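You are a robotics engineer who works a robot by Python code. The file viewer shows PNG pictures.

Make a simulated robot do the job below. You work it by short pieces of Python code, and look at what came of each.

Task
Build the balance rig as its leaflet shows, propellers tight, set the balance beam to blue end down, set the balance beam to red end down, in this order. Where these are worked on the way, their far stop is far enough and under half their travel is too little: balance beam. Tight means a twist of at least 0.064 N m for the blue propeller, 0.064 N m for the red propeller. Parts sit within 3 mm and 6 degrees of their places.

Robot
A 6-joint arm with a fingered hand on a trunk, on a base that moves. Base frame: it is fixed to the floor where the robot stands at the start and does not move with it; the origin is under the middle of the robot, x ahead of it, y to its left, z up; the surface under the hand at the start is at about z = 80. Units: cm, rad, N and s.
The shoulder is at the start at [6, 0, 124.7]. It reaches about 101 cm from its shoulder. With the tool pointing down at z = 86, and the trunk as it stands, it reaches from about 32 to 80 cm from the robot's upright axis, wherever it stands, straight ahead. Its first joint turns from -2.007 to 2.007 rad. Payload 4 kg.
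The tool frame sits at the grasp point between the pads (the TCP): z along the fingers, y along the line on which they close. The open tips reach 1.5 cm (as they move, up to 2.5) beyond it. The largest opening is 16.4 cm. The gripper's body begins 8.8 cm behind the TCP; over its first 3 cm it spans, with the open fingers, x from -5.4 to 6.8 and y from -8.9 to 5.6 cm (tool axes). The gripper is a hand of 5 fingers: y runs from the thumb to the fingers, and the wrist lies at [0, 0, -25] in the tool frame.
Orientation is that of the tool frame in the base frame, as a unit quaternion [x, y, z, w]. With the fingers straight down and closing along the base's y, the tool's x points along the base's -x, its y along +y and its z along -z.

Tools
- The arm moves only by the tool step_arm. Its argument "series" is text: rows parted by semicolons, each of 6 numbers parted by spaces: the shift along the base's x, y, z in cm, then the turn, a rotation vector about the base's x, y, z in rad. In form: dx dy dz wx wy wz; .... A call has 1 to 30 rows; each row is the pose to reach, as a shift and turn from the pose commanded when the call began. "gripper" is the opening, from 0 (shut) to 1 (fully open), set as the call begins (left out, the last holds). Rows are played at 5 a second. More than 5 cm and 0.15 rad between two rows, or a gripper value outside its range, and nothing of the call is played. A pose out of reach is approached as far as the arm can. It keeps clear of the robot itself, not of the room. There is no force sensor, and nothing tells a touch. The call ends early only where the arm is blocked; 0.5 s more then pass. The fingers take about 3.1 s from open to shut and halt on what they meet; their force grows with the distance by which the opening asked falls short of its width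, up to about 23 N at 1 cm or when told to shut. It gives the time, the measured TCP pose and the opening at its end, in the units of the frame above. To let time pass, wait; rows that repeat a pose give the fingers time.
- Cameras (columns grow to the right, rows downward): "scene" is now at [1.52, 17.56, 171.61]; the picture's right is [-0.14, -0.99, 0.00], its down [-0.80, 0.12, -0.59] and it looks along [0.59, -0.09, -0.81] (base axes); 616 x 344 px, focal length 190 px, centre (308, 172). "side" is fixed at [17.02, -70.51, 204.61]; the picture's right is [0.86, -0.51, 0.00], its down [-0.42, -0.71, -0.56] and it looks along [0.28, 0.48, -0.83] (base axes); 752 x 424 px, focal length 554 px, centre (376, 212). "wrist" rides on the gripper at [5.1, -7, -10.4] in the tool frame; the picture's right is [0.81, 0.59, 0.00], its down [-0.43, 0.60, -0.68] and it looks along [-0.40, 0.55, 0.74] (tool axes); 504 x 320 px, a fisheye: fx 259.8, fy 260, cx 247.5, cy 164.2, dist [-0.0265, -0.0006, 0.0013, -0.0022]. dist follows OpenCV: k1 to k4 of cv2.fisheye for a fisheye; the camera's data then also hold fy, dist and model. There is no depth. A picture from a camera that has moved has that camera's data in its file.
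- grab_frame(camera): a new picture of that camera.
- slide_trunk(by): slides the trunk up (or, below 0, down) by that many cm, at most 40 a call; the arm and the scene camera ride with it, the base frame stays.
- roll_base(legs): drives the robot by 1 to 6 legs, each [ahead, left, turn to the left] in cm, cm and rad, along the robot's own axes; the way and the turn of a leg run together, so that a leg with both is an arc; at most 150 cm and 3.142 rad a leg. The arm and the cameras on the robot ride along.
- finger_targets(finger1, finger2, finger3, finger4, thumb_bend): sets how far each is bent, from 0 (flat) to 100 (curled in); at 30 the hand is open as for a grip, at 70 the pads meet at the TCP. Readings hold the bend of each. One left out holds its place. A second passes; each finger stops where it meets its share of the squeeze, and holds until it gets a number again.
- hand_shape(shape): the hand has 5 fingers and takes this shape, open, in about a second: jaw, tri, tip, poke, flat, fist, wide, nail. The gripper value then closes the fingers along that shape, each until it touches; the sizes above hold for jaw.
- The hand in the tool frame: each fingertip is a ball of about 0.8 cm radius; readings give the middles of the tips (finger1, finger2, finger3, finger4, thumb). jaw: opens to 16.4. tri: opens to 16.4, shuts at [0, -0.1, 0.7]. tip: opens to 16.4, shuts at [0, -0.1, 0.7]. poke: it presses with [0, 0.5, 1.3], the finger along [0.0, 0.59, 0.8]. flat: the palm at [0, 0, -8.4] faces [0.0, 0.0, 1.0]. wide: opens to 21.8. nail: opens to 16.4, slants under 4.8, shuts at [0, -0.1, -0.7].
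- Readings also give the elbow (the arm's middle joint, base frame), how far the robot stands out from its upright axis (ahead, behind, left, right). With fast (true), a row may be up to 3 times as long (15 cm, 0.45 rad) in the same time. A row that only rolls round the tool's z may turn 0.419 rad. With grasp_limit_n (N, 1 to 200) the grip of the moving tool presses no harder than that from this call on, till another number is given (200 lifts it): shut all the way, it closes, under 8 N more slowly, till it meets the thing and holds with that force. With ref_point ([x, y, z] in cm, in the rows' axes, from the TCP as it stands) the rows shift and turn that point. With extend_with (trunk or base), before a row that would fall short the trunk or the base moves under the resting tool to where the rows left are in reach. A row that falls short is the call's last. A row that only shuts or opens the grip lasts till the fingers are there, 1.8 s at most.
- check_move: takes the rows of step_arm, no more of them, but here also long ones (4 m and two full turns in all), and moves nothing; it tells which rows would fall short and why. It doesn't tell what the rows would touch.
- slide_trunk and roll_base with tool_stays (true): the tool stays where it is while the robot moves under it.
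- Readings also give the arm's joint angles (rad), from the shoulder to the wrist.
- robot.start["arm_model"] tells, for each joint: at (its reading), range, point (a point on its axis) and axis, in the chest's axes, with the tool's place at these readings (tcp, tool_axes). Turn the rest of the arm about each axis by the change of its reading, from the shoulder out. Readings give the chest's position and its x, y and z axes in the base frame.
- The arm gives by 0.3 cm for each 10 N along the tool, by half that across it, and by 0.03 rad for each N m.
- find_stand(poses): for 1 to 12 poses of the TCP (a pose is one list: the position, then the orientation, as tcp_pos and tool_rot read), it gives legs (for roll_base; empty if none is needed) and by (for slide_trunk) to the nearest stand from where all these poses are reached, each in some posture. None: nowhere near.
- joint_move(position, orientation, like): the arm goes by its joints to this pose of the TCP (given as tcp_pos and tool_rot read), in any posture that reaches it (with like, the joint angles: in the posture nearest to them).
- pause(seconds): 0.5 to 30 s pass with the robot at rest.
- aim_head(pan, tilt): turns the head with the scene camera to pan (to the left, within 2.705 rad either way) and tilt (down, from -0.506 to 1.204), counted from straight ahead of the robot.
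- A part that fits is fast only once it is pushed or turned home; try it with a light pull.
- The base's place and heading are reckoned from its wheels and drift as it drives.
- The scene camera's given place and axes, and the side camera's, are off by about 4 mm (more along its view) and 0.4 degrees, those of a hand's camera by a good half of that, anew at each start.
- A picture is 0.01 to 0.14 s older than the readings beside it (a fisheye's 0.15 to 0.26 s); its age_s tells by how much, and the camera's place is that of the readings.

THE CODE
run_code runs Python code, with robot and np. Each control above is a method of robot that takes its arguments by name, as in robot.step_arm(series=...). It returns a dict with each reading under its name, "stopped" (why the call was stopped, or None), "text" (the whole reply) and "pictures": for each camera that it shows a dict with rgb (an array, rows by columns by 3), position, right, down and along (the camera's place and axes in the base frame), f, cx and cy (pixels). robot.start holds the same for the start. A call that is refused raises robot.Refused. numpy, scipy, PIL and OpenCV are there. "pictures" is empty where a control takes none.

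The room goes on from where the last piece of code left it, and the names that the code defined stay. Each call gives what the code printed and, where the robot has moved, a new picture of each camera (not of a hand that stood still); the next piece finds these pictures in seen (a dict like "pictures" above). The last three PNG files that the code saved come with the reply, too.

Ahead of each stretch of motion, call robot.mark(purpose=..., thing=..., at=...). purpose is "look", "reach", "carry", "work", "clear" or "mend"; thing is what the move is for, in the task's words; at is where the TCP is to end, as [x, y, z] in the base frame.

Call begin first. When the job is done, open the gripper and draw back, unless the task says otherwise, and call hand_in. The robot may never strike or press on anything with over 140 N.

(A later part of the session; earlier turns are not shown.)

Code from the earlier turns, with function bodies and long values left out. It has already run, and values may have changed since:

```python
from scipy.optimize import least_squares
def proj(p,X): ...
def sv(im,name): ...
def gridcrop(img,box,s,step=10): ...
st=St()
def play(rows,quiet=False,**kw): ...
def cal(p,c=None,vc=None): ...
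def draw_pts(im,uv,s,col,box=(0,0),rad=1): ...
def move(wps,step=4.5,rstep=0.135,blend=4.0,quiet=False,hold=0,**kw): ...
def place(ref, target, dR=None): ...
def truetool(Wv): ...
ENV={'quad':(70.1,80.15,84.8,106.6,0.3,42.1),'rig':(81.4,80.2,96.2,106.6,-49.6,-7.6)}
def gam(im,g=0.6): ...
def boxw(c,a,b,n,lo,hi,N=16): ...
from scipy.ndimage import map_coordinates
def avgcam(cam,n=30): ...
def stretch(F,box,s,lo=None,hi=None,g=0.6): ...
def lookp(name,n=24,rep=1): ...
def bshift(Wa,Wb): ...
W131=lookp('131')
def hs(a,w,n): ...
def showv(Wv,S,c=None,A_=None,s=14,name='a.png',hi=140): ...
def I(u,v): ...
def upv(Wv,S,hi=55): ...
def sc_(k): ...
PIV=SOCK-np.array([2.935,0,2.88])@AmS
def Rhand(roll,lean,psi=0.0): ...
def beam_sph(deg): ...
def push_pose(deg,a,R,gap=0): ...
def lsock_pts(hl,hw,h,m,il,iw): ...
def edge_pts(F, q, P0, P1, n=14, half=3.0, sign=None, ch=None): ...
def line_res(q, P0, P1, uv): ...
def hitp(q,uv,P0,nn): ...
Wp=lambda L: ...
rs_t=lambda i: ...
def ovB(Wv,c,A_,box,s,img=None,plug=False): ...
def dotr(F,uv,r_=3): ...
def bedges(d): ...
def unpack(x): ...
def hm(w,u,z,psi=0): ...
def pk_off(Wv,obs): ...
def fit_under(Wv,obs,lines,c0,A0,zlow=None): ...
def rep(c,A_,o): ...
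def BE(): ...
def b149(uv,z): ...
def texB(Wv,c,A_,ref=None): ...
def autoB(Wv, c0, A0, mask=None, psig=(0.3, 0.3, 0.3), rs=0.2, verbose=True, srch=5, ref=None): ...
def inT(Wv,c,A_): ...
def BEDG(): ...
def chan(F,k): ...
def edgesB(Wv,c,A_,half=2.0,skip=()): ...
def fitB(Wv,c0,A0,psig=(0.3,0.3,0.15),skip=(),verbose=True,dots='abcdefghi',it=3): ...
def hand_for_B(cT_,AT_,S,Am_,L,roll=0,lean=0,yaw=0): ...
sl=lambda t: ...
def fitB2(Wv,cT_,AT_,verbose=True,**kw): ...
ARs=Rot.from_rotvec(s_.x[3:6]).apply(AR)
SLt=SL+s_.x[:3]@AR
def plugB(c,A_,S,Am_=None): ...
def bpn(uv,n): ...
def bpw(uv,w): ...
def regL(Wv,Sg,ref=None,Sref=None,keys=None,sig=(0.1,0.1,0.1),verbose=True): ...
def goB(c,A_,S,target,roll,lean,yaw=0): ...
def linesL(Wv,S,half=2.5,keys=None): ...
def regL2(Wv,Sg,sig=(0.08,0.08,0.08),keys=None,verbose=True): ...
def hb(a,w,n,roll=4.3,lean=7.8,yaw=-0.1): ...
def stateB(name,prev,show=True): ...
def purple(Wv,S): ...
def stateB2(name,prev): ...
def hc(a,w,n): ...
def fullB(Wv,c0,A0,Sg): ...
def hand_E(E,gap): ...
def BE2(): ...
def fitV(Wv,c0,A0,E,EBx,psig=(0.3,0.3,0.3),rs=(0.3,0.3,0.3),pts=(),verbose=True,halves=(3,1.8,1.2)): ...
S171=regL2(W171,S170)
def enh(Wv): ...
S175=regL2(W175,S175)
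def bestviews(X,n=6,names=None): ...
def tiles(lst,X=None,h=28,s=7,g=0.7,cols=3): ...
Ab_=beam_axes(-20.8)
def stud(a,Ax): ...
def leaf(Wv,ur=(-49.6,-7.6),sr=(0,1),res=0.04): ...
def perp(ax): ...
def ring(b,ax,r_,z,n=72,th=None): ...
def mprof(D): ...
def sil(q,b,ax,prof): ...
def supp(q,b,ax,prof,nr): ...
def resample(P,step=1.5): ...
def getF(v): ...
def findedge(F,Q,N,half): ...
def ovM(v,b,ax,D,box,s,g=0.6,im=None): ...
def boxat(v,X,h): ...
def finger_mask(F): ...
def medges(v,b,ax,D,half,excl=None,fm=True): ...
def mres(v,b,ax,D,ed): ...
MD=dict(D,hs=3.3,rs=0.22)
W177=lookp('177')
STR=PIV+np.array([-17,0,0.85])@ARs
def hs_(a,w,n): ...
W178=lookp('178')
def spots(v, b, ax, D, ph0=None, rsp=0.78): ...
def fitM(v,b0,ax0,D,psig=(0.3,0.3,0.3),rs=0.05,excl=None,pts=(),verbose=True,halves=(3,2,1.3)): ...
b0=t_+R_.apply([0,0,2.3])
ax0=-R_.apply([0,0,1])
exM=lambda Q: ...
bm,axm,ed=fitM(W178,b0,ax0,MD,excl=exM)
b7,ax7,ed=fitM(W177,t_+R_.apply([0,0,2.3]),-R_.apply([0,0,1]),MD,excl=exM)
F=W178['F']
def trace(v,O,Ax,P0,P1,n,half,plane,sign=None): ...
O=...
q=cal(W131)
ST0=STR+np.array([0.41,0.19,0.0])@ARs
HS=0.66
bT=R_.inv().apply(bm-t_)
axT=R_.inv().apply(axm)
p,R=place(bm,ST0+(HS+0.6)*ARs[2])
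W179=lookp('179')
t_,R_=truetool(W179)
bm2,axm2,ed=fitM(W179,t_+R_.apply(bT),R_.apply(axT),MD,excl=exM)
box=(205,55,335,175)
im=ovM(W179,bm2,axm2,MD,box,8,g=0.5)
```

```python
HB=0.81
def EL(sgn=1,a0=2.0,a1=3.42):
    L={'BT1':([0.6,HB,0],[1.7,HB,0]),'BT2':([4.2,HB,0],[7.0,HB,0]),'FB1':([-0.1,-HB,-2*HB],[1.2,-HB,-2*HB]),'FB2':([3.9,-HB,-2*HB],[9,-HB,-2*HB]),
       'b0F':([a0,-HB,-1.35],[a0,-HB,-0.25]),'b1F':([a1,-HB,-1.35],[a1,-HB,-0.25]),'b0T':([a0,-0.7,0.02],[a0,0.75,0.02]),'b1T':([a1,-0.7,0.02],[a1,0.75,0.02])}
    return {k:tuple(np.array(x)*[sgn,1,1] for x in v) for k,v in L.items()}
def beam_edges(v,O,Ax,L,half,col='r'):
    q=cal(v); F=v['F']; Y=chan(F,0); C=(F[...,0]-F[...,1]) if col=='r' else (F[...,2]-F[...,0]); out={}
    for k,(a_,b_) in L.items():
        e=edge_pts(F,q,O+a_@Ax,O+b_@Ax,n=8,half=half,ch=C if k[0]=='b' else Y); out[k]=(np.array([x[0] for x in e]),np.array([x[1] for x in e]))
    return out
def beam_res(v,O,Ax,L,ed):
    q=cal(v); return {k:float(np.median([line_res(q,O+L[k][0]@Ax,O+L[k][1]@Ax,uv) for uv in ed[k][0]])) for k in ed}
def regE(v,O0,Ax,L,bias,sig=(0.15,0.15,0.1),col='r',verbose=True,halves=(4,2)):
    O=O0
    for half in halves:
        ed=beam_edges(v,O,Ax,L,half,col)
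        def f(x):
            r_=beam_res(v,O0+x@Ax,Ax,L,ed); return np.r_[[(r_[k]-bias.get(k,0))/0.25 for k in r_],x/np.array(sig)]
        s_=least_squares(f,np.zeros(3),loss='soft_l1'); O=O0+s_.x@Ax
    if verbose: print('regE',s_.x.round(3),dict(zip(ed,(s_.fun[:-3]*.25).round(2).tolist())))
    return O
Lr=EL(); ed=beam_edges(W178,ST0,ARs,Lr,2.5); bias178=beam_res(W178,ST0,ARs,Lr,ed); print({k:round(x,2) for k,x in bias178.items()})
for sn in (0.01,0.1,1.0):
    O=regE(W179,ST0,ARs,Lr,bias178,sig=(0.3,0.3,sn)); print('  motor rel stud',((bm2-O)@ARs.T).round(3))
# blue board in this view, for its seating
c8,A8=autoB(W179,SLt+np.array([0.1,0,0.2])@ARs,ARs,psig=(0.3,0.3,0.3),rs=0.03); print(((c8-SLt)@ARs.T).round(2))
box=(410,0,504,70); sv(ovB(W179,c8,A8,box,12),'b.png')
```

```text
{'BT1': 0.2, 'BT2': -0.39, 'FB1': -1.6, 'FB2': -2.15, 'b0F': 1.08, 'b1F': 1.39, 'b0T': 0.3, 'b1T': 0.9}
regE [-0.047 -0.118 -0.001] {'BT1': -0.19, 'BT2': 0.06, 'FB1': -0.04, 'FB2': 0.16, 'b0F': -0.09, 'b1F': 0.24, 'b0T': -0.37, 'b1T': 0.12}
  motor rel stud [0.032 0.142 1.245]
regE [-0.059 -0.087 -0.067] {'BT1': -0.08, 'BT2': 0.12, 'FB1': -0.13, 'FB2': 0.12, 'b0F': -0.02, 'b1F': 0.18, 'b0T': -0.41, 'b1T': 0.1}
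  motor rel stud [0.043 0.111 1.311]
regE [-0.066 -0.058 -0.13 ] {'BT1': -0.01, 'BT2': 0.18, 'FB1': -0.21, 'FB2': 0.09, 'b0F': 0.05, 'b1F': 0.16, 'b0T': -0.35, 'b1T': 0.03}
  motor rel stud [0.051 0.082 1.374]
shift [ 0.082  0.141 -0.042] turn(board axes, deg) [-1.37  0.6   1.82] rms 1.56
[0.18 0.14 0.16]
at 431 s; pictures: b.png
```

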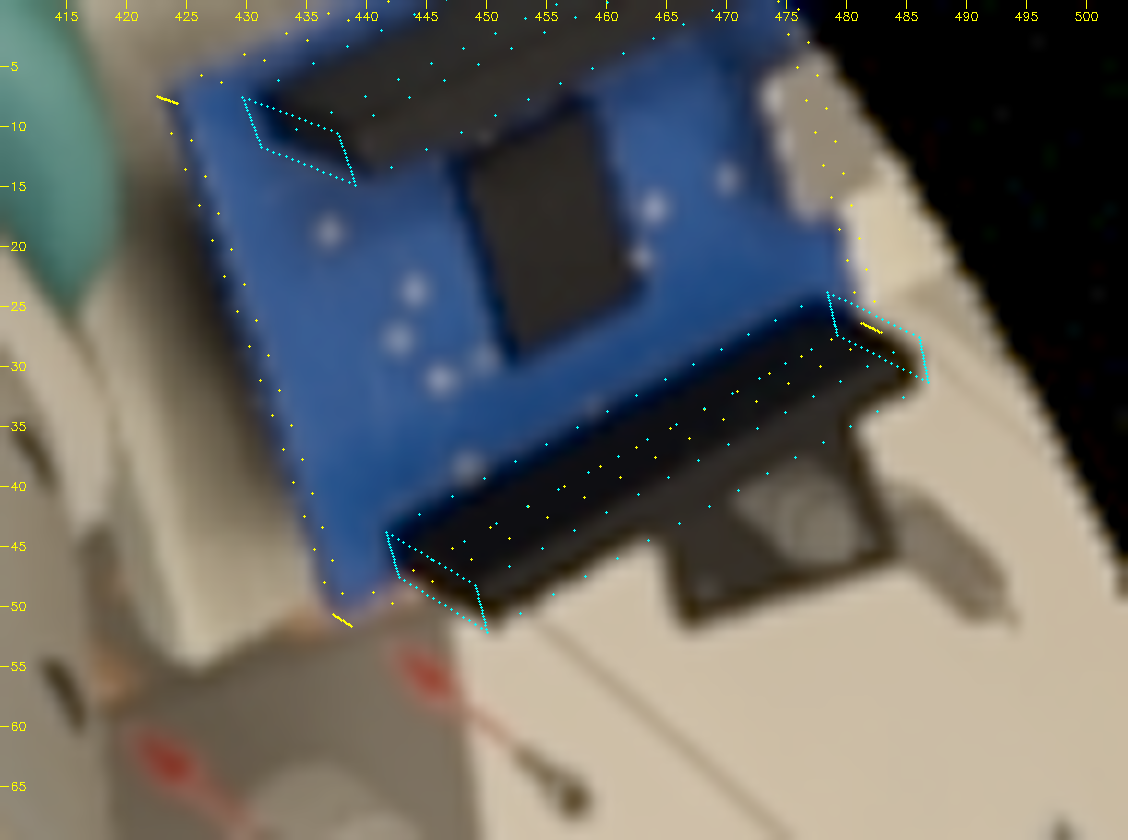

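```python
O179=regE(W179,ST0,ARs,Lr,bias178,sig=(0.3,0.3,0.15),verbose=False)
robot.mark(purpose='work',thing='red motor',at=(ST0+2.15*ARs[2]).round(1).tolist())
p,R=place(bm2,O179+0.22*ARs[2]); r=play([(p+0.6*ARs[2],R),(p+0.3*ARs[2],R),(p,R)])
def chkM(name,O,Ax=ARs,L=Lr,bias=None,col='r',box=(205,65,325,180)):
    global bT,axT
    v=lookp(name); print('err in beam',(v['err']@Ax.T).round(2),v['tips'].round(2).tolist())
    t_,R_=truetool(v); b,ax,ed=fitM(v,t_+R_.apply(bT),R_.apply(axT),MD,excl=exM2,rs=0.03)
    O=regE(v,O,Ax,L,bias178 if bias is None else bias,sig=(0.3,0.3,0.2),col=col); print('motor rel stud',((b-O)@Ax.T).round(3),'axis',(ax@Ax.T).round(3))
    im=ovM(v,b,ax,MD,box,8,g=0.5); draw_pts(im,proj(cal(v),boxw(O,*Ax,[-1.82,-HB,-2*HB],[1.82,HB,0])),8,(255,0,255),box,1); sv(im,'a.png'); return v,b,ax,O
exM2=lambda Q:((Q[:,0]<241)&(Q[:,1]<138))|(Q[:,1]<112.5)
Lr2={k:v for k,v in Lr.items() if k!='BT1'}
W180,bm3,axm3,O180=chkM('180',O179,L=Lr2)
```

```text
t 432.3 tcp [58.17, 16.53, 90.35] rot [0.617, 0.765, 0.117, -0.14] open 2.47 stopped None
  err [-0.28  -0.14   0.708] rot err(mrad) [ 5.253 -5.269  1.221] joints [-0.145, 0.84, 0.0, 1.717, 0.59, 0.695, -0.557]
  bend [17.0, 65.0, 65.0, 21.0, 64.0] tips [[10.03, -3.14, 0.0], [1.17, 1.47, 0.57], [-1.09, 1.56, 0.58], [-9.49, -3.08, 0.28], [0.0, -1.84, 0.48]]
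camtool err [-0.259 -0.289  0.748] [ 3.103 -6.363  4.061]
t 432.8 err [-0.28 -0.13  0.71] in beam [-0.32 -0.3   0.64] bend [17.0, 65.0, 65.0, 21.0, 64.0] open 2.48
err in beam [ 0.18 -0.3   0.69] [[10.03, -3.14, 0.0], [1.17, 1.47, 0.57], [-1.09, 1.56, 0.58], [-9.49, -3.08, 0.28], [0.0, -1.84, 0.48]]
motor: bottom in tool [-0.032  0.08   2.063] axis [-0.013  0.008 -1.   ] sd [0.019 0.028 0.037 0.011 0.012] rms 0.49 67
regE [-0.006  0.765 -0.98 ] {'BT2': -0.03, 'FB1': -0.03, 'FB2': 0.27, 'b0F': 0.09, 'b1F': 1.09, 'b0T': -0.6, 'b1T': -0.08}
motor rel stud [-0.021 -0.67   1.275] axis [-0.022  0.     1.   ]
at 433 s; pictures: scene, wrist, side, a.png
```

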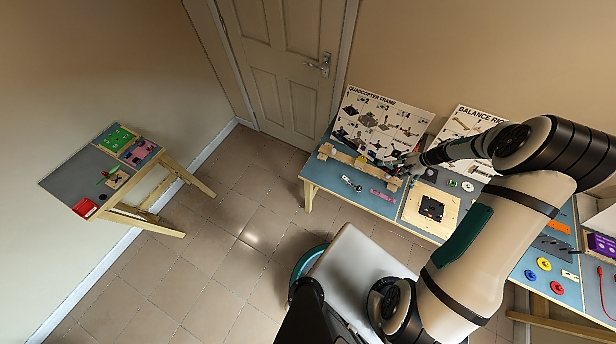

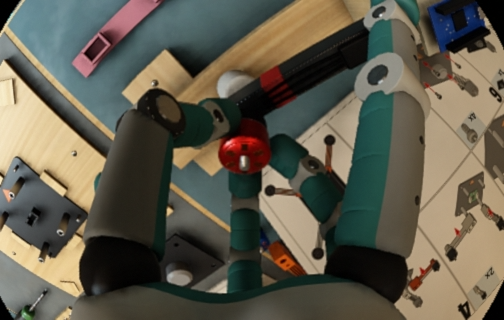

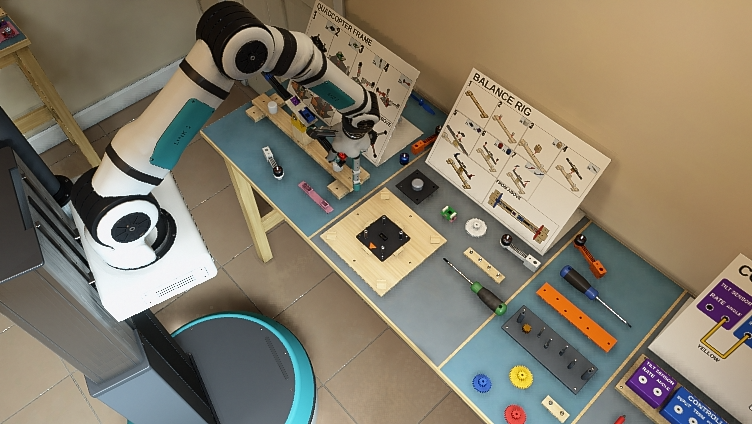

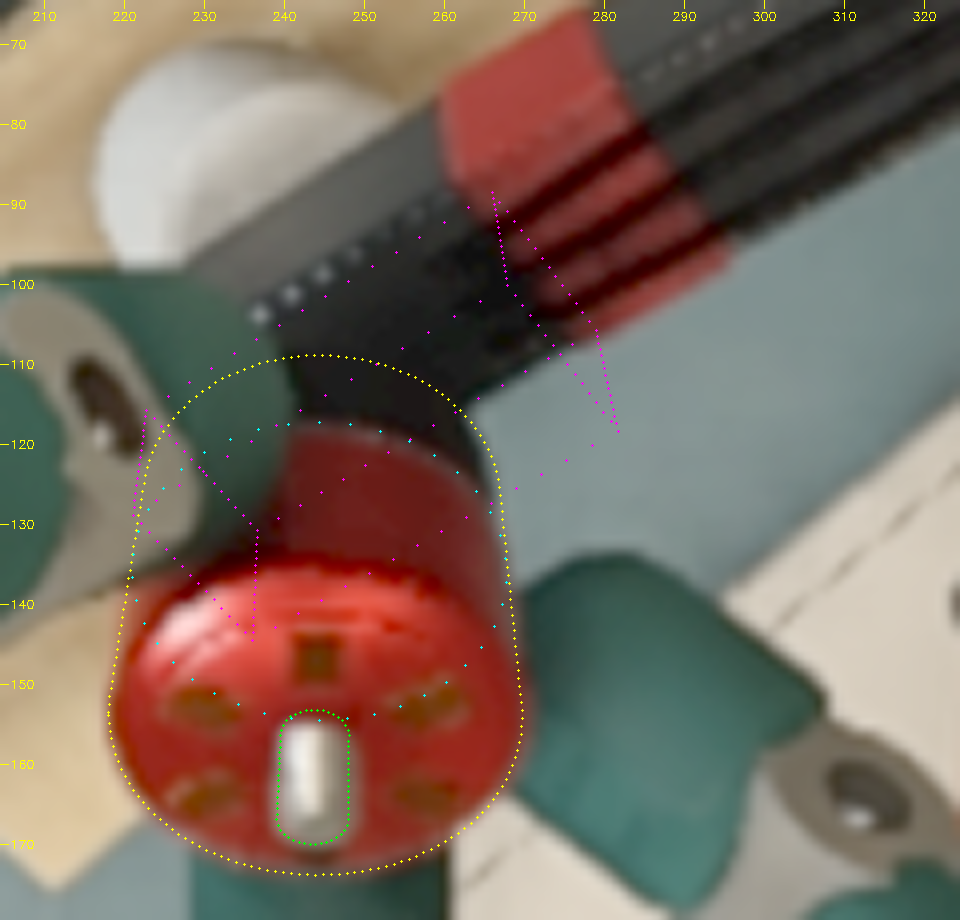

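```python
for sn in (0.01,0.1,1.0):
    O=regE(W180,O179-0.65*ARs[2],ARs,Lr2,bias178,sig=(0.3,0.3,sn)); print('  motor rel stud',((bm3-O)@ARs.T).round(3))
TP={'bandFR':(259.5,76.5),'bandBL':(295.5,95),'stop':(217,86),'screw':(157,81),'pink':(97,48),'usb':(452,15),'mot':(243,143),'mot2':(256,149)}
bshift(W179,W180)
box=(205,65,325,180); im=ovM(W180,bm3,axm3,MD,box,8,g=0.5); draw_pts(im,proj(cal(W180),boxw(O,*ARs,[-1.82,-HB,-2*HB],[1.82,HB,0])),8,(255,0,255),box,1); sv(im,'a.png')
```

```text
regE [ 0.033 -0.2   -0.002] {'BT2': -0.7, 'FB1': 0.01, 'FB2': 0.63, 'b0F': -0.09, 'b1F': 0.35, 'b0T': -1.13, 'b1T': 0.13}
  motor rel stud [-0.061  0.295  0.946]
regE [-0.003 -0.102 -0.245] {'BT2': -0.13, 'FB1': -0.02, 'FB2': 0.6, 'b0F': 0.14, 'b1F': 0.15, 'b0T': -0.79, 'b1T': 0.0}
  motor rel stud [-0.024  0.197  1.19 ]
regE [-0.037  0.008 -0.462] {'BT2': 0.05, 'FB1': -0.14, 'FB2': 0.46, 'b0F': 0.48, 'b1F': 0.12, 'b0T': -0.54, 'b1T': -0.08}
  motor rel stud [0.01  0.087 1.406]
{'bandFR': ([0.5, 0.38], 0.99), 'bandBL': ([2.12, 0.0], 0.99), 'stop': ([0.0, 0.62], 1.0), 'screw': ([-1.0, 0.62], 0.96), 'pink': ([-1.75, 0.12], 0.98), 'usb': ([3.62, 1.25], 0.95), 'mot': ([1.88, 3.25], 0.94), 'mot2': ([2.5, 2.5], 0.92)}
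at 433 s; pictures: a.png
```

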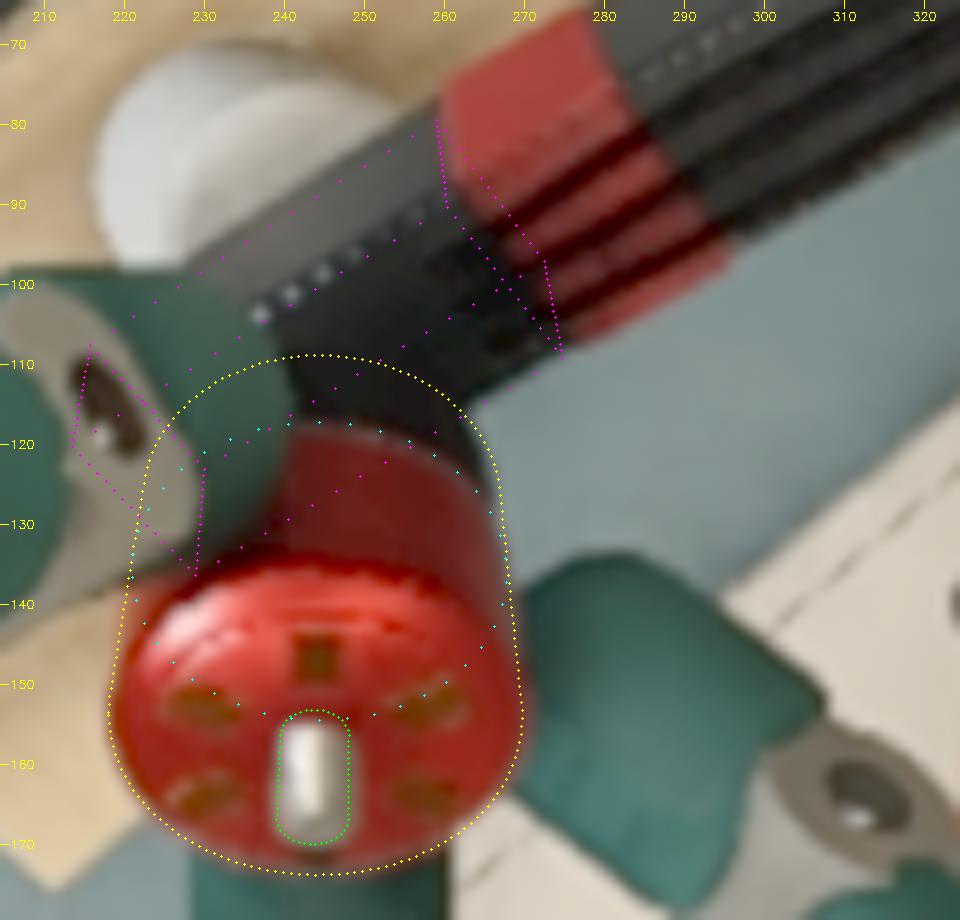

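```python
robot.mark(purpose='mend',thing='red motor',at=(ST0+2.6*ARs[2]).round(1).tolist())
p180,R180=st.p.copy(),st.R
def hm(a,w,n): return (p180+np.array([a,w,n])@ARs,R180)
r=play([hm(0,0,0.9),hm(0.1,-0.15,1.9),hm(0.2,-0.27,1.6),hm(0.2,-0.27,1.2)])
W181,bm4,axm4,O181=chkM('181',O179,L=Lr2)
def lat(b,O,v,Ax=ARs,ntrue=0.66,gap=0):
    d=(b-O)@Ax.T-[0,0,ntrue]; s=(cal(v)['position']-b)@Ax.T; s=s/s[2]; return (d-(d[2]-gap)*s).round(3)
print(lat(bm3,O,W180),lat(bm2,O179,W179,gap=0.25),lat(bm4,O181,W181,gap=0.32))
bshift(W179,W181)
```

```text
t 433.8 tcp [57.83, 16.46, 90.96] rot [0.616, 0.766, 0.115, -0.141] open 2.37 stopped None
  err [-0.407  0.072  0.123] rot err(mrad) [ 3.484 -1.772  4.777] joints [-0.145, 0.819, 0.0, 1.74, 0.59, 0.695, -0.557]
  bend [17.0, 65.0, 64.0, 21.0, 64.0] tips [[10.03, -3.14, 0.0], [0.93, 1.53, 0.61], [-1.19, 1.51, 0.73], [-9.49, -3.08, 0.28], [0.07, -1.9, 0.6]]
camtool err [-0.353 -0.056  0.046] [ 4.878 -4.001  4.249]
t 434.3 err [-0.42  0.06  0.15] in beam [ 0.08 -0.4   0.19] bend [17.0, 65.0, 64.0, 21.0, 64.0] open 2.34
err in beam [ 0.19 -0.39  0.09] [[10.03, -3.14, 0.0], [1.14, 1.47, 0.56], [-1.19, 1.51, 0.73], [-9.49, -3.08, 0.28], [0.07, -1.9, 0.6]]
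motor: bottom in tool [-0.024 -0.01   2.113] axis [-0.014 -0.006 -1.   ] sd [0.026 0.032 0.048 0.014 0.022] rms 0.4 56
regE [-0.016  0.043 -0.117] {'BT2': 0.08, 'FB1': -0.24, 'FB2': 0.17, 'b0F': 0.01, 'b1F': 0.18, 'b0T': -0.37, 'b1T': 0.06}
motor rel stud [ 0.201 -0.311  1.561] axis [-0.025 -0.011  1.   ]
[-0.293  0.505  0.   ] [-0.124  0.332  0.25 ] [-0.032  0.007  0.32 ]
{'bandFR': ([1.25, 4.88], 0.98), 'bandBL': ([0.0, 4.88], 0.99), 'stop': ([1.62, 3.62], 0.99), 'screw': ([2.5, 3.0], 0.69), 'pink': ([3.88, 2.75], 0.99), 'usb': ([-2.88, 5.0], 0.43), 'mot': ([0.38, 0.25], 0.98), 'mot2': ([0.75, 0.12], 0.95)}
at 434 s; pictures: scene, wrist, side, a.png
```

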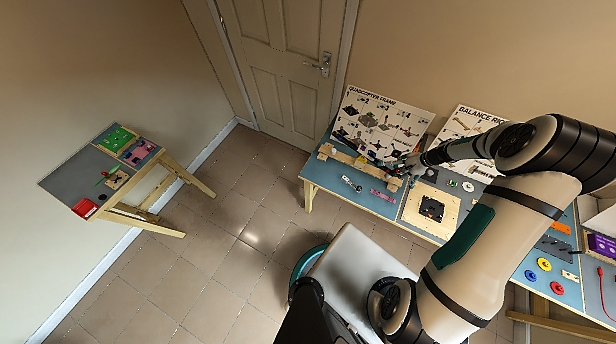

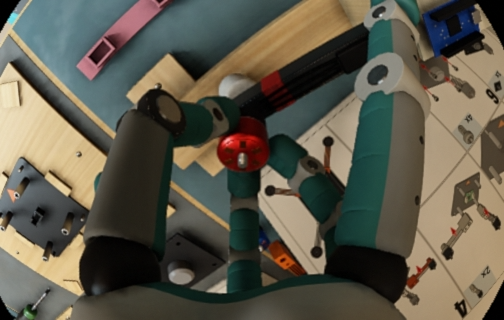

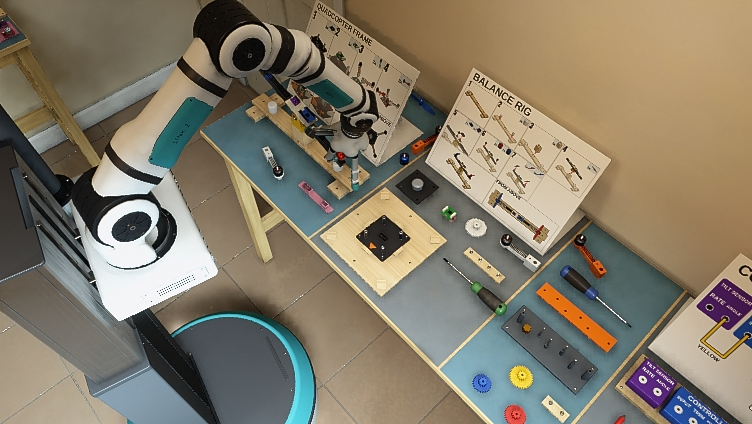

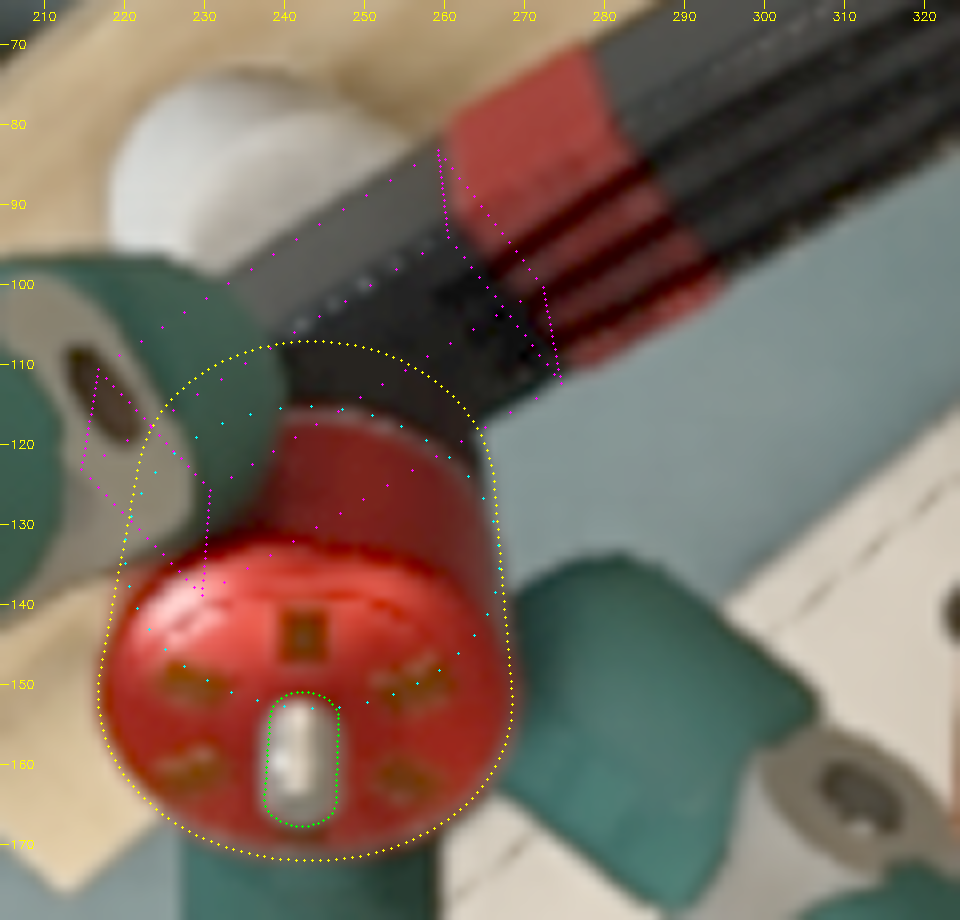

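```python
robot.mark(purpose='work',thing='red motor',at=hm(0.21,-0.27,0.3)[0].round(1).tolist())
r=play([hm(0.21,-0.27,0.9),hm(0.21,-0.27,0.6),hm(0.21,-0.27,0.35)])
W182,bm5,axm5,O182=chkM('182',O181,L=Lr2)
print(lat(bm5,O182,W182)); bshift(W181,W182)
```

```text
t 435.4 tcp [57.72, 16.79, 90.08] rot [0.616, 0.767, 0.115, -0.14] open 2.34 stopped None
  err [-0.451  0.104  0.037] rot err(mrad) [ 2.018 -3.581  5.783] joints [-0.15, 0.834, 0.0, 1.735, 0.599, 0.682, -0.562]
  bend [17.0, 65.0, 64.0, 21.0, 64.0] tips [[10.03, -3.14, 0.0], [1.02, 1.43, 0.61], [-1.19, 1.51, 0.73], [-9.49, -3.08, 0.28], [0.07, -1.9, 0.6]]
camtool err [-0.487 -0.211  0.116] [ 2.995 -4.908  4.964]
t 435.9 err [-0.46  0.11  0.04] in beam [ 0.18 -0.43  0.11] bend [17.0, 65.0, 65.0, 21.0, 64.0] open 2.34
err in beam [ 0.21 -0.43 -0.04] [[10.03, -3.14, 0.0], [1.02, 1.43, 0.61], [-1.19, 1.51, 0.73], [-9.49, -3.08, 0.28], [0.07, -1.9, 0.6]]
motor: bottom in tool [-0.072  0.032  2.13 ] axis [-0.003 -0.013 -1.   ] sd [0.021 0.028 0.04  0.01  0.019] rms 0.46 58
regE [ 0.081 -0.08  -0.119] {'BT2': 0.11, 'FB1': -0.37, 'FB2': 0.23, 'b0F': 0.05, 'b1F': 0.18, 'b0T': -0.93, 'b1T': 0.05}
motor rel stud [ 0.078 -0.188  0.813] axis [-0.012 -0.019  1.   ]
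[ 0.016 -0.104  0.   ]
{'bandFR': ([0.75, 2.88], 0.98), 'bandBL': ([2.38, 4.5], 0.99), 'stop': ([-0.75, 3.0], 0.99), 'screw': ([-3.0, 2.12], 0.96), 'pink': ([-5.0, 2.0], 1.0), 'usb': ([-5.0, -5.0], 0.58), 'mot': ([0.75, -0.12], 0.99), 'mot2': ([0.0, -0.12], 0.96)}
at 436 s; pictures: scene, wrist, side, a.png
```

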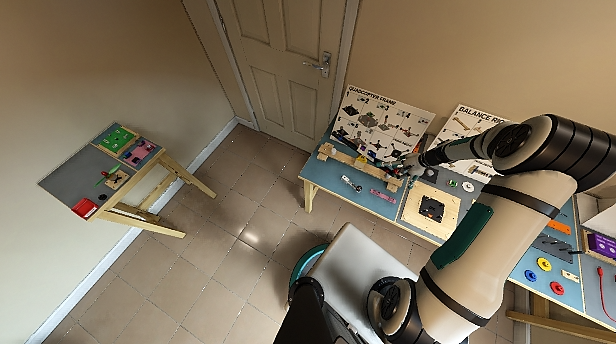

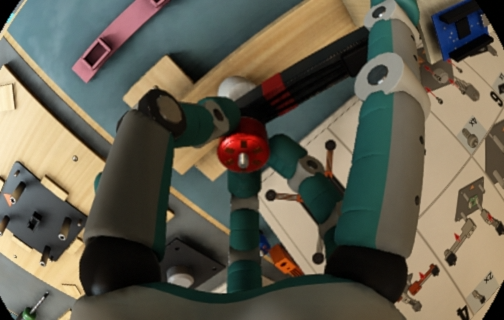

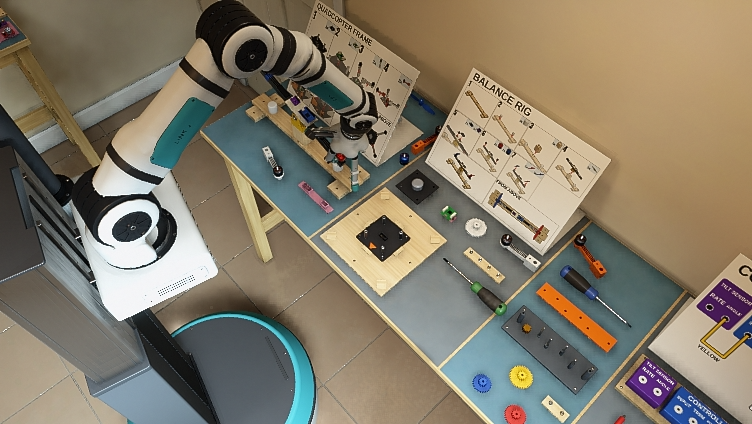

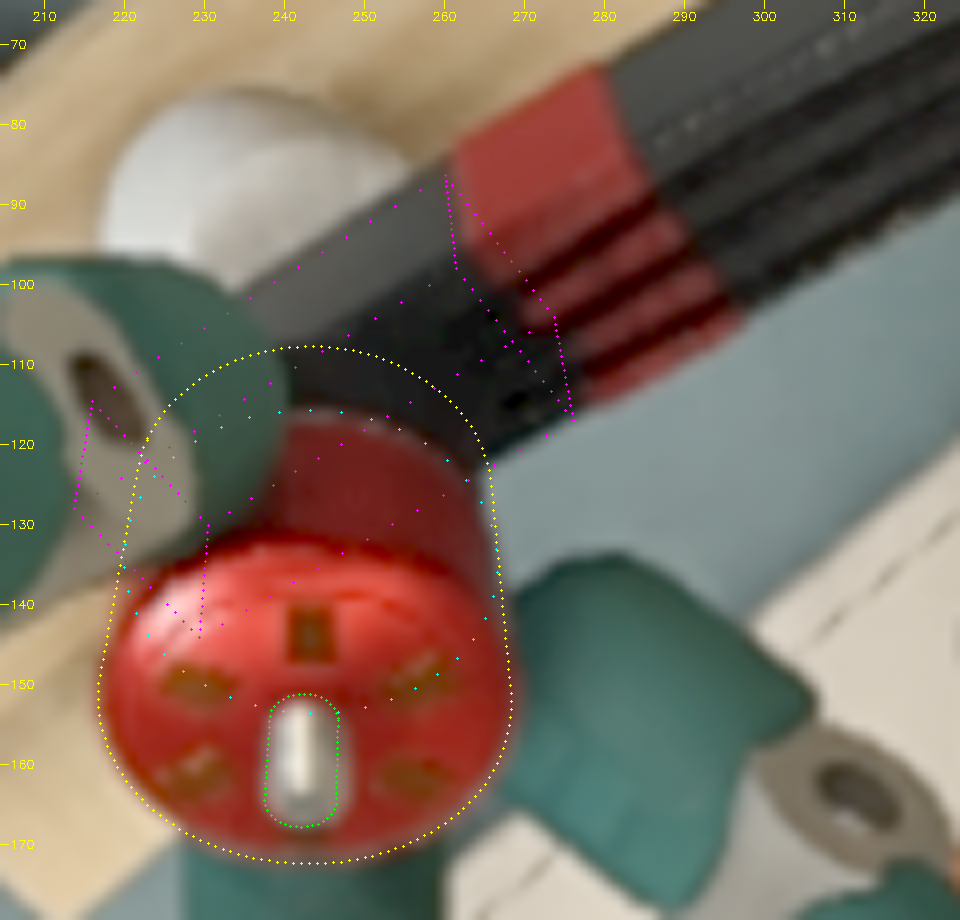

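```python
robot.mark(purpose='work',thing='red motor',at=hm(0.21,-0.27,-0.5)[0].round(1).tolist())
r=play([hm(0.22,-0.27,0.05),hm(0.22,-0.27,-0.25),hm(0.22,-0.27,-0.5)])
W183=lookp('183'); print((W183['err']@ARs.T).round(2),W183['tips'].round(2).tolist())
def chk2(v,O,dn,Ax=ARs,L=Lr2,bias=None,col='r',box=(205,65,325,180)):
    t_,R_=truetool(v); b,ax,ed=fitM(v,t_+R_.apply(bT),R_.apply(axT),MD,excl=exM2,rs=0.03)
    O=regE(v,O+dn*Ax[2],Ax,L,bias178 if bias is None else bias,sig=(0.3,0.3,0.2),col=col); print('motor rel stud',((b-O)@Ax.T).round(3),'axis',(ax@Ax.T).round(3),'lat',lat(b,O,v,Ax))
    im=ovM(v,b,ax,MD,box,8,g=0.5); draw_pts(im,proj(cal(v),boxw(O,*Ax,[-1.82,-HB,-2*HB],[1.82,HB,0])),8,(255,0,255),box,1); sv(im,'a.png'); return b,ax,O
bm6,axm6,O183=chk2(W183,O182,-(W183['err']-W182['err'])@ARs[2]); 
TP={'bandFR':(261,83.5),'bandBL':(298,104),'stop':(217.5,93),'mot':(243,143),'mot2':(256,149)}; bshift(W182,W183)
```

```text
t 437.0 tcp [57.77, 16.79, 89.59] rot [0.616, 0.767, 0.116, -0.139] open 2.36 stopped None
  err [-0.335 -0.194  0.34 ] rot err(mrad) [ 2.311 -6.347  5.276] joints [-0.154, 0.848, 0.0, 1.728, 0.604, 0.675, -0.565]
  bend [17.0, 66.0, 65.0, 21.0, 64.0] tips [[10.03, -3.14, 0.0], [1.02, 1.43, 0.61], [-1.14, 1.51, 0.47], [-9.49, -3.08, 0.28], [0.07, -1.9, 0.6]]
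camtool err [-0.276 -0.349  0.425] [ 3.555 -7.151  5.399]
t 437.5 err [-0.32 -0.19  0.34] in beam [-0.23 -0.36  0.27] bend [17.0, 66.0, 65.0, 21.0, 64.0] open 2.38
[ 0.   -0.36  0.36] [[10.03, -3.14, 0.0], [1.02, 1.43, 0.61], [-1.14, 1.51, 0.47], [-9.49, -3.08, 0.28], [0.07, -1.9, 0.6]]
motor: bottom in tool [-0.063  0.012  2.137] axis [-0.03   0.003 -1.   ] sd [0.024 0.03  0.041 0.02  0.023] rms 0.48 63
regE [ 0.031 -0.011 -0.018] {'BT2': 0.19, 'FB1': -0.27, 'FB2': 0.08, 'b0F': 0.03, 'b1F': 0.13, 'b0T': -0.6, 'b1T': 0.09}
motor rel stud [ 0.066 -0.192  0.374] axis [-0.04  -0.005  0.999] lat [ 0.182 -0.351  0.   ]
{'bandFR': ([0.75, 2.62], 0.98), 'bandBL': ([3.0, 2.38], 0.99), 'stop': ([-0.12, -0.12], 0.99), 'mot': ([-0.62, 0.25], 0.99), 'mot2': ([-2.38, 1.25], 0.95)}
at 438 s; pictures: scene, wrist, side, a.png
```

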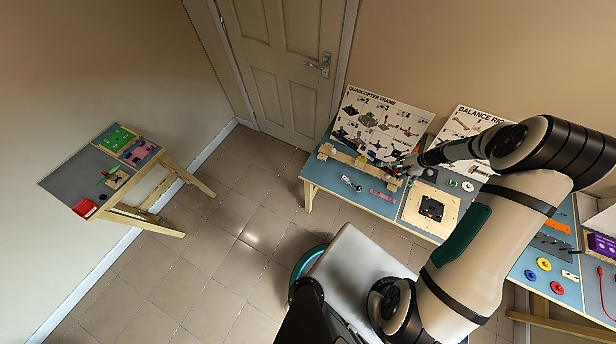

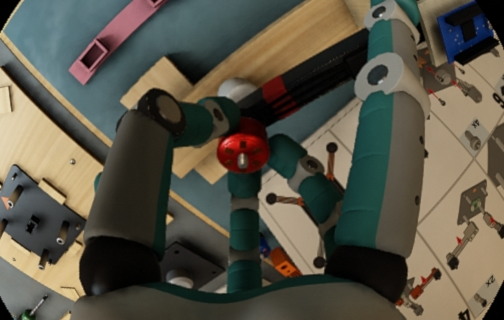

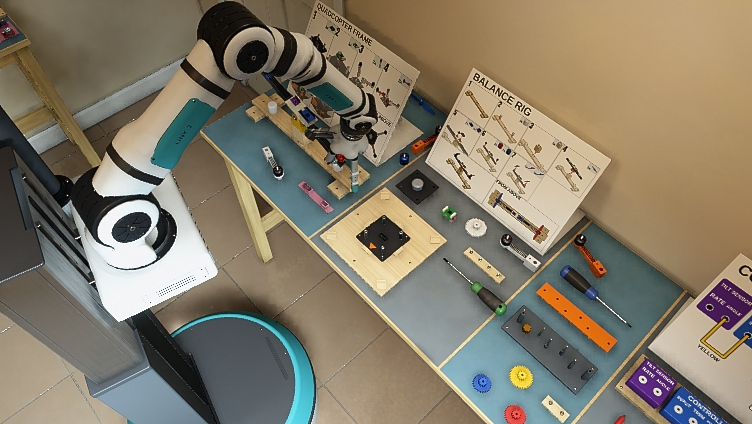

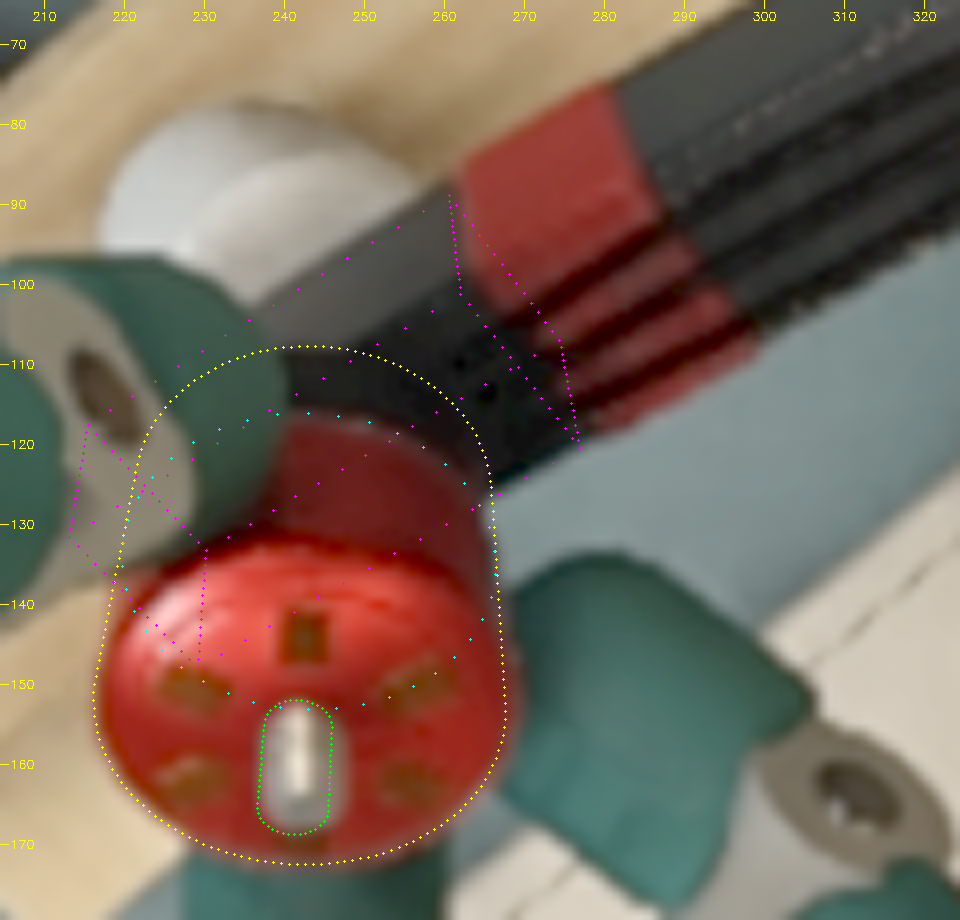

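```python
robot.mark(purpose='work',thing='red motor',at=hm(0.3,-0.3,-1.05)[0].round(1).tolist())
r=play([hm(0.27,-0.29,-0.8),hm(0.32,-0.31,-1.05)])
W184=lookp('184'); print((W184['err']@ARs.T).round(2),W184['tips'].round(2).tolist())
bm7,axm7,O184=chk2(W184,O183,-(W184['err']-W183['err'])@ARs[2]); d=(bm7-O184)@ARs.T; s=(cal(W184)['position']-bm7)@ARs.T; print('at n=0',(d-d[2]*s/s[2]).round(3))
bshift(W183,W184)
```

```text
t 438.3 tcp [57.8, 16.82, 89.48] rot [0.617, 0.766, 0.117, -0.137] open 2.47 stopped None
  err [-0.204 -0.434  0.711] rot err(mrad) [  1.314 -10.138   1.776] joints [-0.155, 0.85, 0.0, 1.726, 0.606, 0.672, -0.565]
  bend [17.0, 66.0, 65.0, 21.0, 64.0] tips [[10.03, -3.14, 0.0], [0.97, 1.38, 0.49], [-1.25, 1.5, 0.61], [-9.49, -3.08, 0.28], [0.07, -1.9, 0.6]]
camtool err [-0.189 -0.571  0.779] [ 2.188 -7.64   3.066]
t 438.9 err [-0.21 -0.42  0.71] in beam [-0.6  -0.3   0.53] bend [17.0, 66.0, 65.0, 21.0, 64.0] open 2.48
[-0.1  -0.3   0.79] [[10.03, -3.14, 0.0], [0.97, 1.38, 0.49], [-1.25, 1.5, 0.61], [-9.49, -3.08, 0.28], [0.07, -1.9, 0.6]]
motor: bottom in tool [-0.093 -0.013  1.989] axis [-0.011 -0.001 -1.   ] sd [0.028 0.033 0.048 0.016 0.022] rms 0.39 59
regE [ 0.083 -0.06   0.012] {'BT2': 0.32, 'FB1': -0.43, 'FB2': 0.06, 'b0F': -0.03, 'b1F': 0.26, 'b0T': -0.41, 'b1T': 0.06}
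motor rel stud [ 0.05  -0.197  0.393] axis [-0.019 -0.009  1.   ] lat [ 0.161 -0.346  0.   ]
at n=0 [-0.113  0.022  0.   ]
{'bandFR': ([-0.12, 0.62], 0.99), 'bandBL': ([-0.25, 0.88], 0.99), 'stop': ([-0.5, 0.12], 0.99), 'mot': ([-0.38, 1.25], 0.99), 'mot2': ([-0.12, 1.25], 0.91)}
at 439 s; pictures: scene, wrist, side, a.png
```

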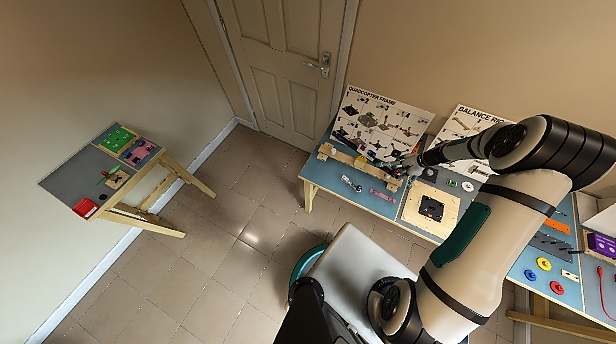

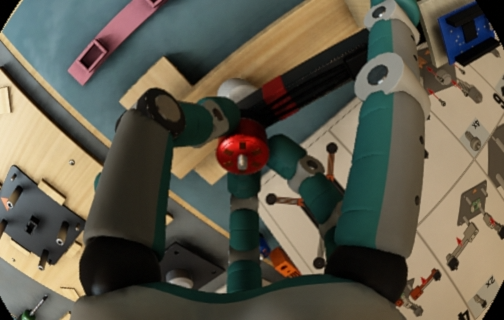

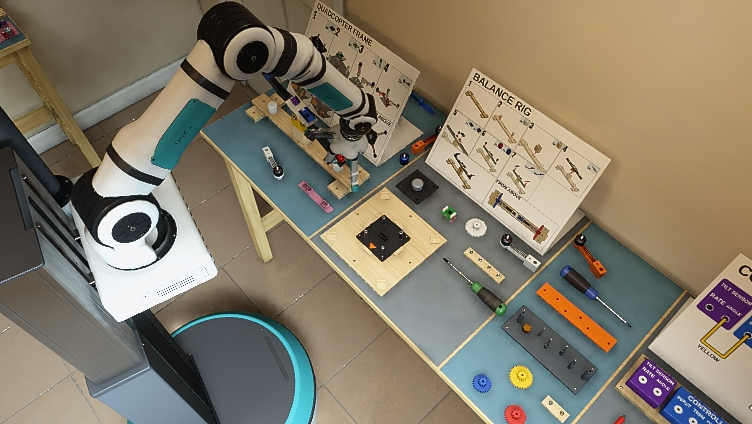

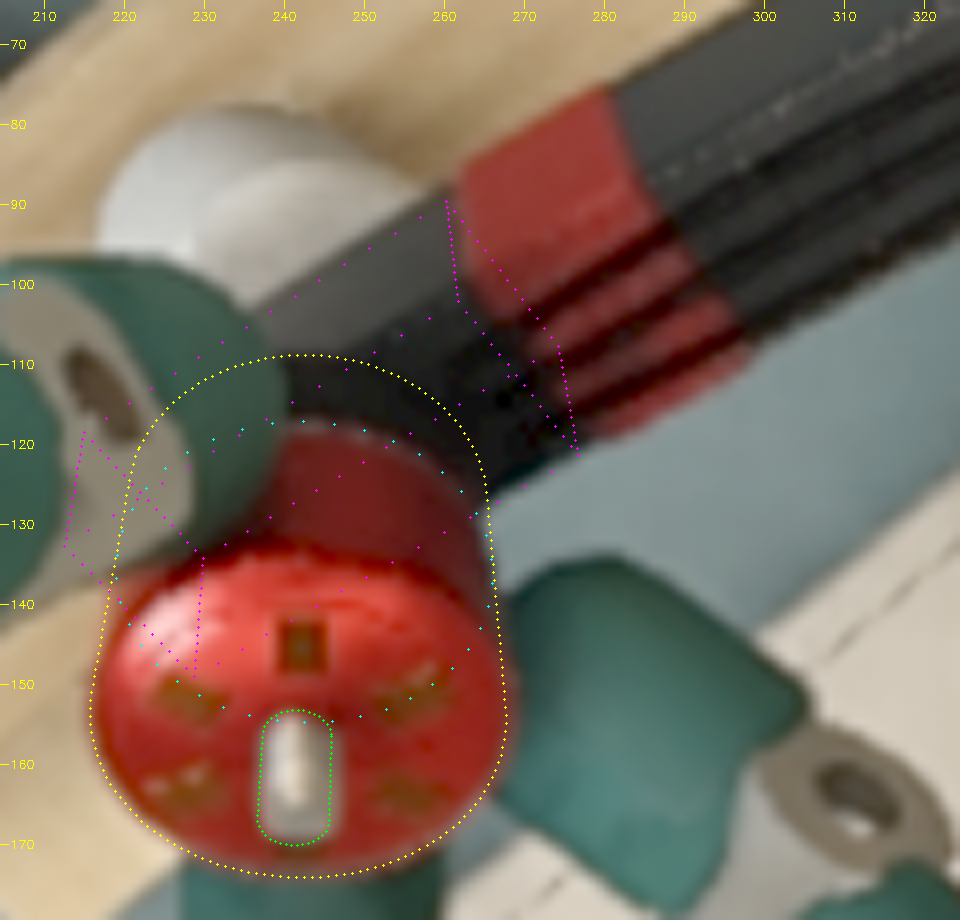

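```python
robot.mark(purpose='clear',thing='red motor',at=hm(0.2,-0.3,7)[0].round(1).tolist())
r=play([hm(0.25,-0.28,-0.5),hm(0.22,-0.27,-0.05)])
r=play([hm(0.22,-0.27,-0.05)],gripper=0.28)
r=move([hm(0.2,-0.27,6.0)],step=3)
W185=lookp('185'); print(W185['tips'].round(2).tolist())
sv(gam(W185['rgb'],0.6).repeat(2,0).repeat(2,1),'b.png')
Ps=avgcam('side',20); sv(gridcrop(gam(Ps['rgb'],0.8),(310,60,470,220),6,10),'a.png')
print(ENV)
```

```text
t 439.5 tcp [57.79, 16.83, 89.79] rot [0.616, 0.767, 0.114, -0.139] open 2.51 stopped None
  err [-0.349 -0.001  0.118] rot err(mrad) [-0.748 -3.875  5.839] joints [-0.152, 0.843, 0.0, 1.73, 0.599, 0.679, -0.562]
  bend [17.0, 66.0, 65.0, 21.0, 64.0] tips [[10.03, -3.14, 0.0], [0.97, 1.38, 0.49], [-1.25, 1.5, 0.61], [-9.49, -3.08, 0.28], [0.07, -1.9, 0.6]]
t 441.2 tcp [57.83, 16.79, 89.64] rot [0.616, 0.766, 0.116, -0.14] open 4.71 stopped None
  err [-0.309 -0.041 -0.032] rot err(mrad) [ 3.777 -4.54   4.269] joints [-0.154, 0.845, 0.0, 1.73, 0.604, 0.679, -0.565]
  bend [10.0, 59.0, 59.0, 2.0, 58.0] tips [[10.53, -3.37, -0.48], [1.8, 2.55, 0.57], [-1.82, 2.52, 0.58], [-11.01, -3.62, -0.83], [0.05, -3.12, 0.67]]
t 442.4 tcp [58.19, 14.8, 95.34] rot [0.616, 0.766, 0.116, -0.14] open 4.71 stopped None
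  err [-0.409  0.042  0.003] rot err(mrad) [ 3.777 -4.54   4.269] joints [-0.113, 0.726, 0.0, 1.758, 0.538, 0.768, -0.52]
  bend [10.0, 59.0, 59.0, 0.0, 58.0] tips [[10.53, -3.37, -0.48], [1.8, 2.55, 0.57], [-1.82, 2.52, 0.58], [-11.11, -3.58, -0.89], [0.05, -3.12, 0.67]]
camtool err [-0.292 -0.043  0.118] [ 4.384 -4.229  2.726]
t 442.9 err [-0.4   0.07  0.  ] in beam [ 0.14 -0.37  0.06] bend [10.0, 59.0, 59.0, 0.0, 58.0] open 4.71
[[10.53, -3.37, -0.48], [1.8, 2.55, 0.57], [-1.82, 2.52, 0.58], [-11.11, -3.58, -0.89], [0.05, -3.12, 0.67]]
{'quad': (70.1, 80.15, 84.8, 106.6, 0.3, 42.1), 'rig': (81.4, 80.2, 96.2, 106.6, -49.6, -7.6)}
at 443 s; pictures: scene, wrist, side, b.png, a.png
```

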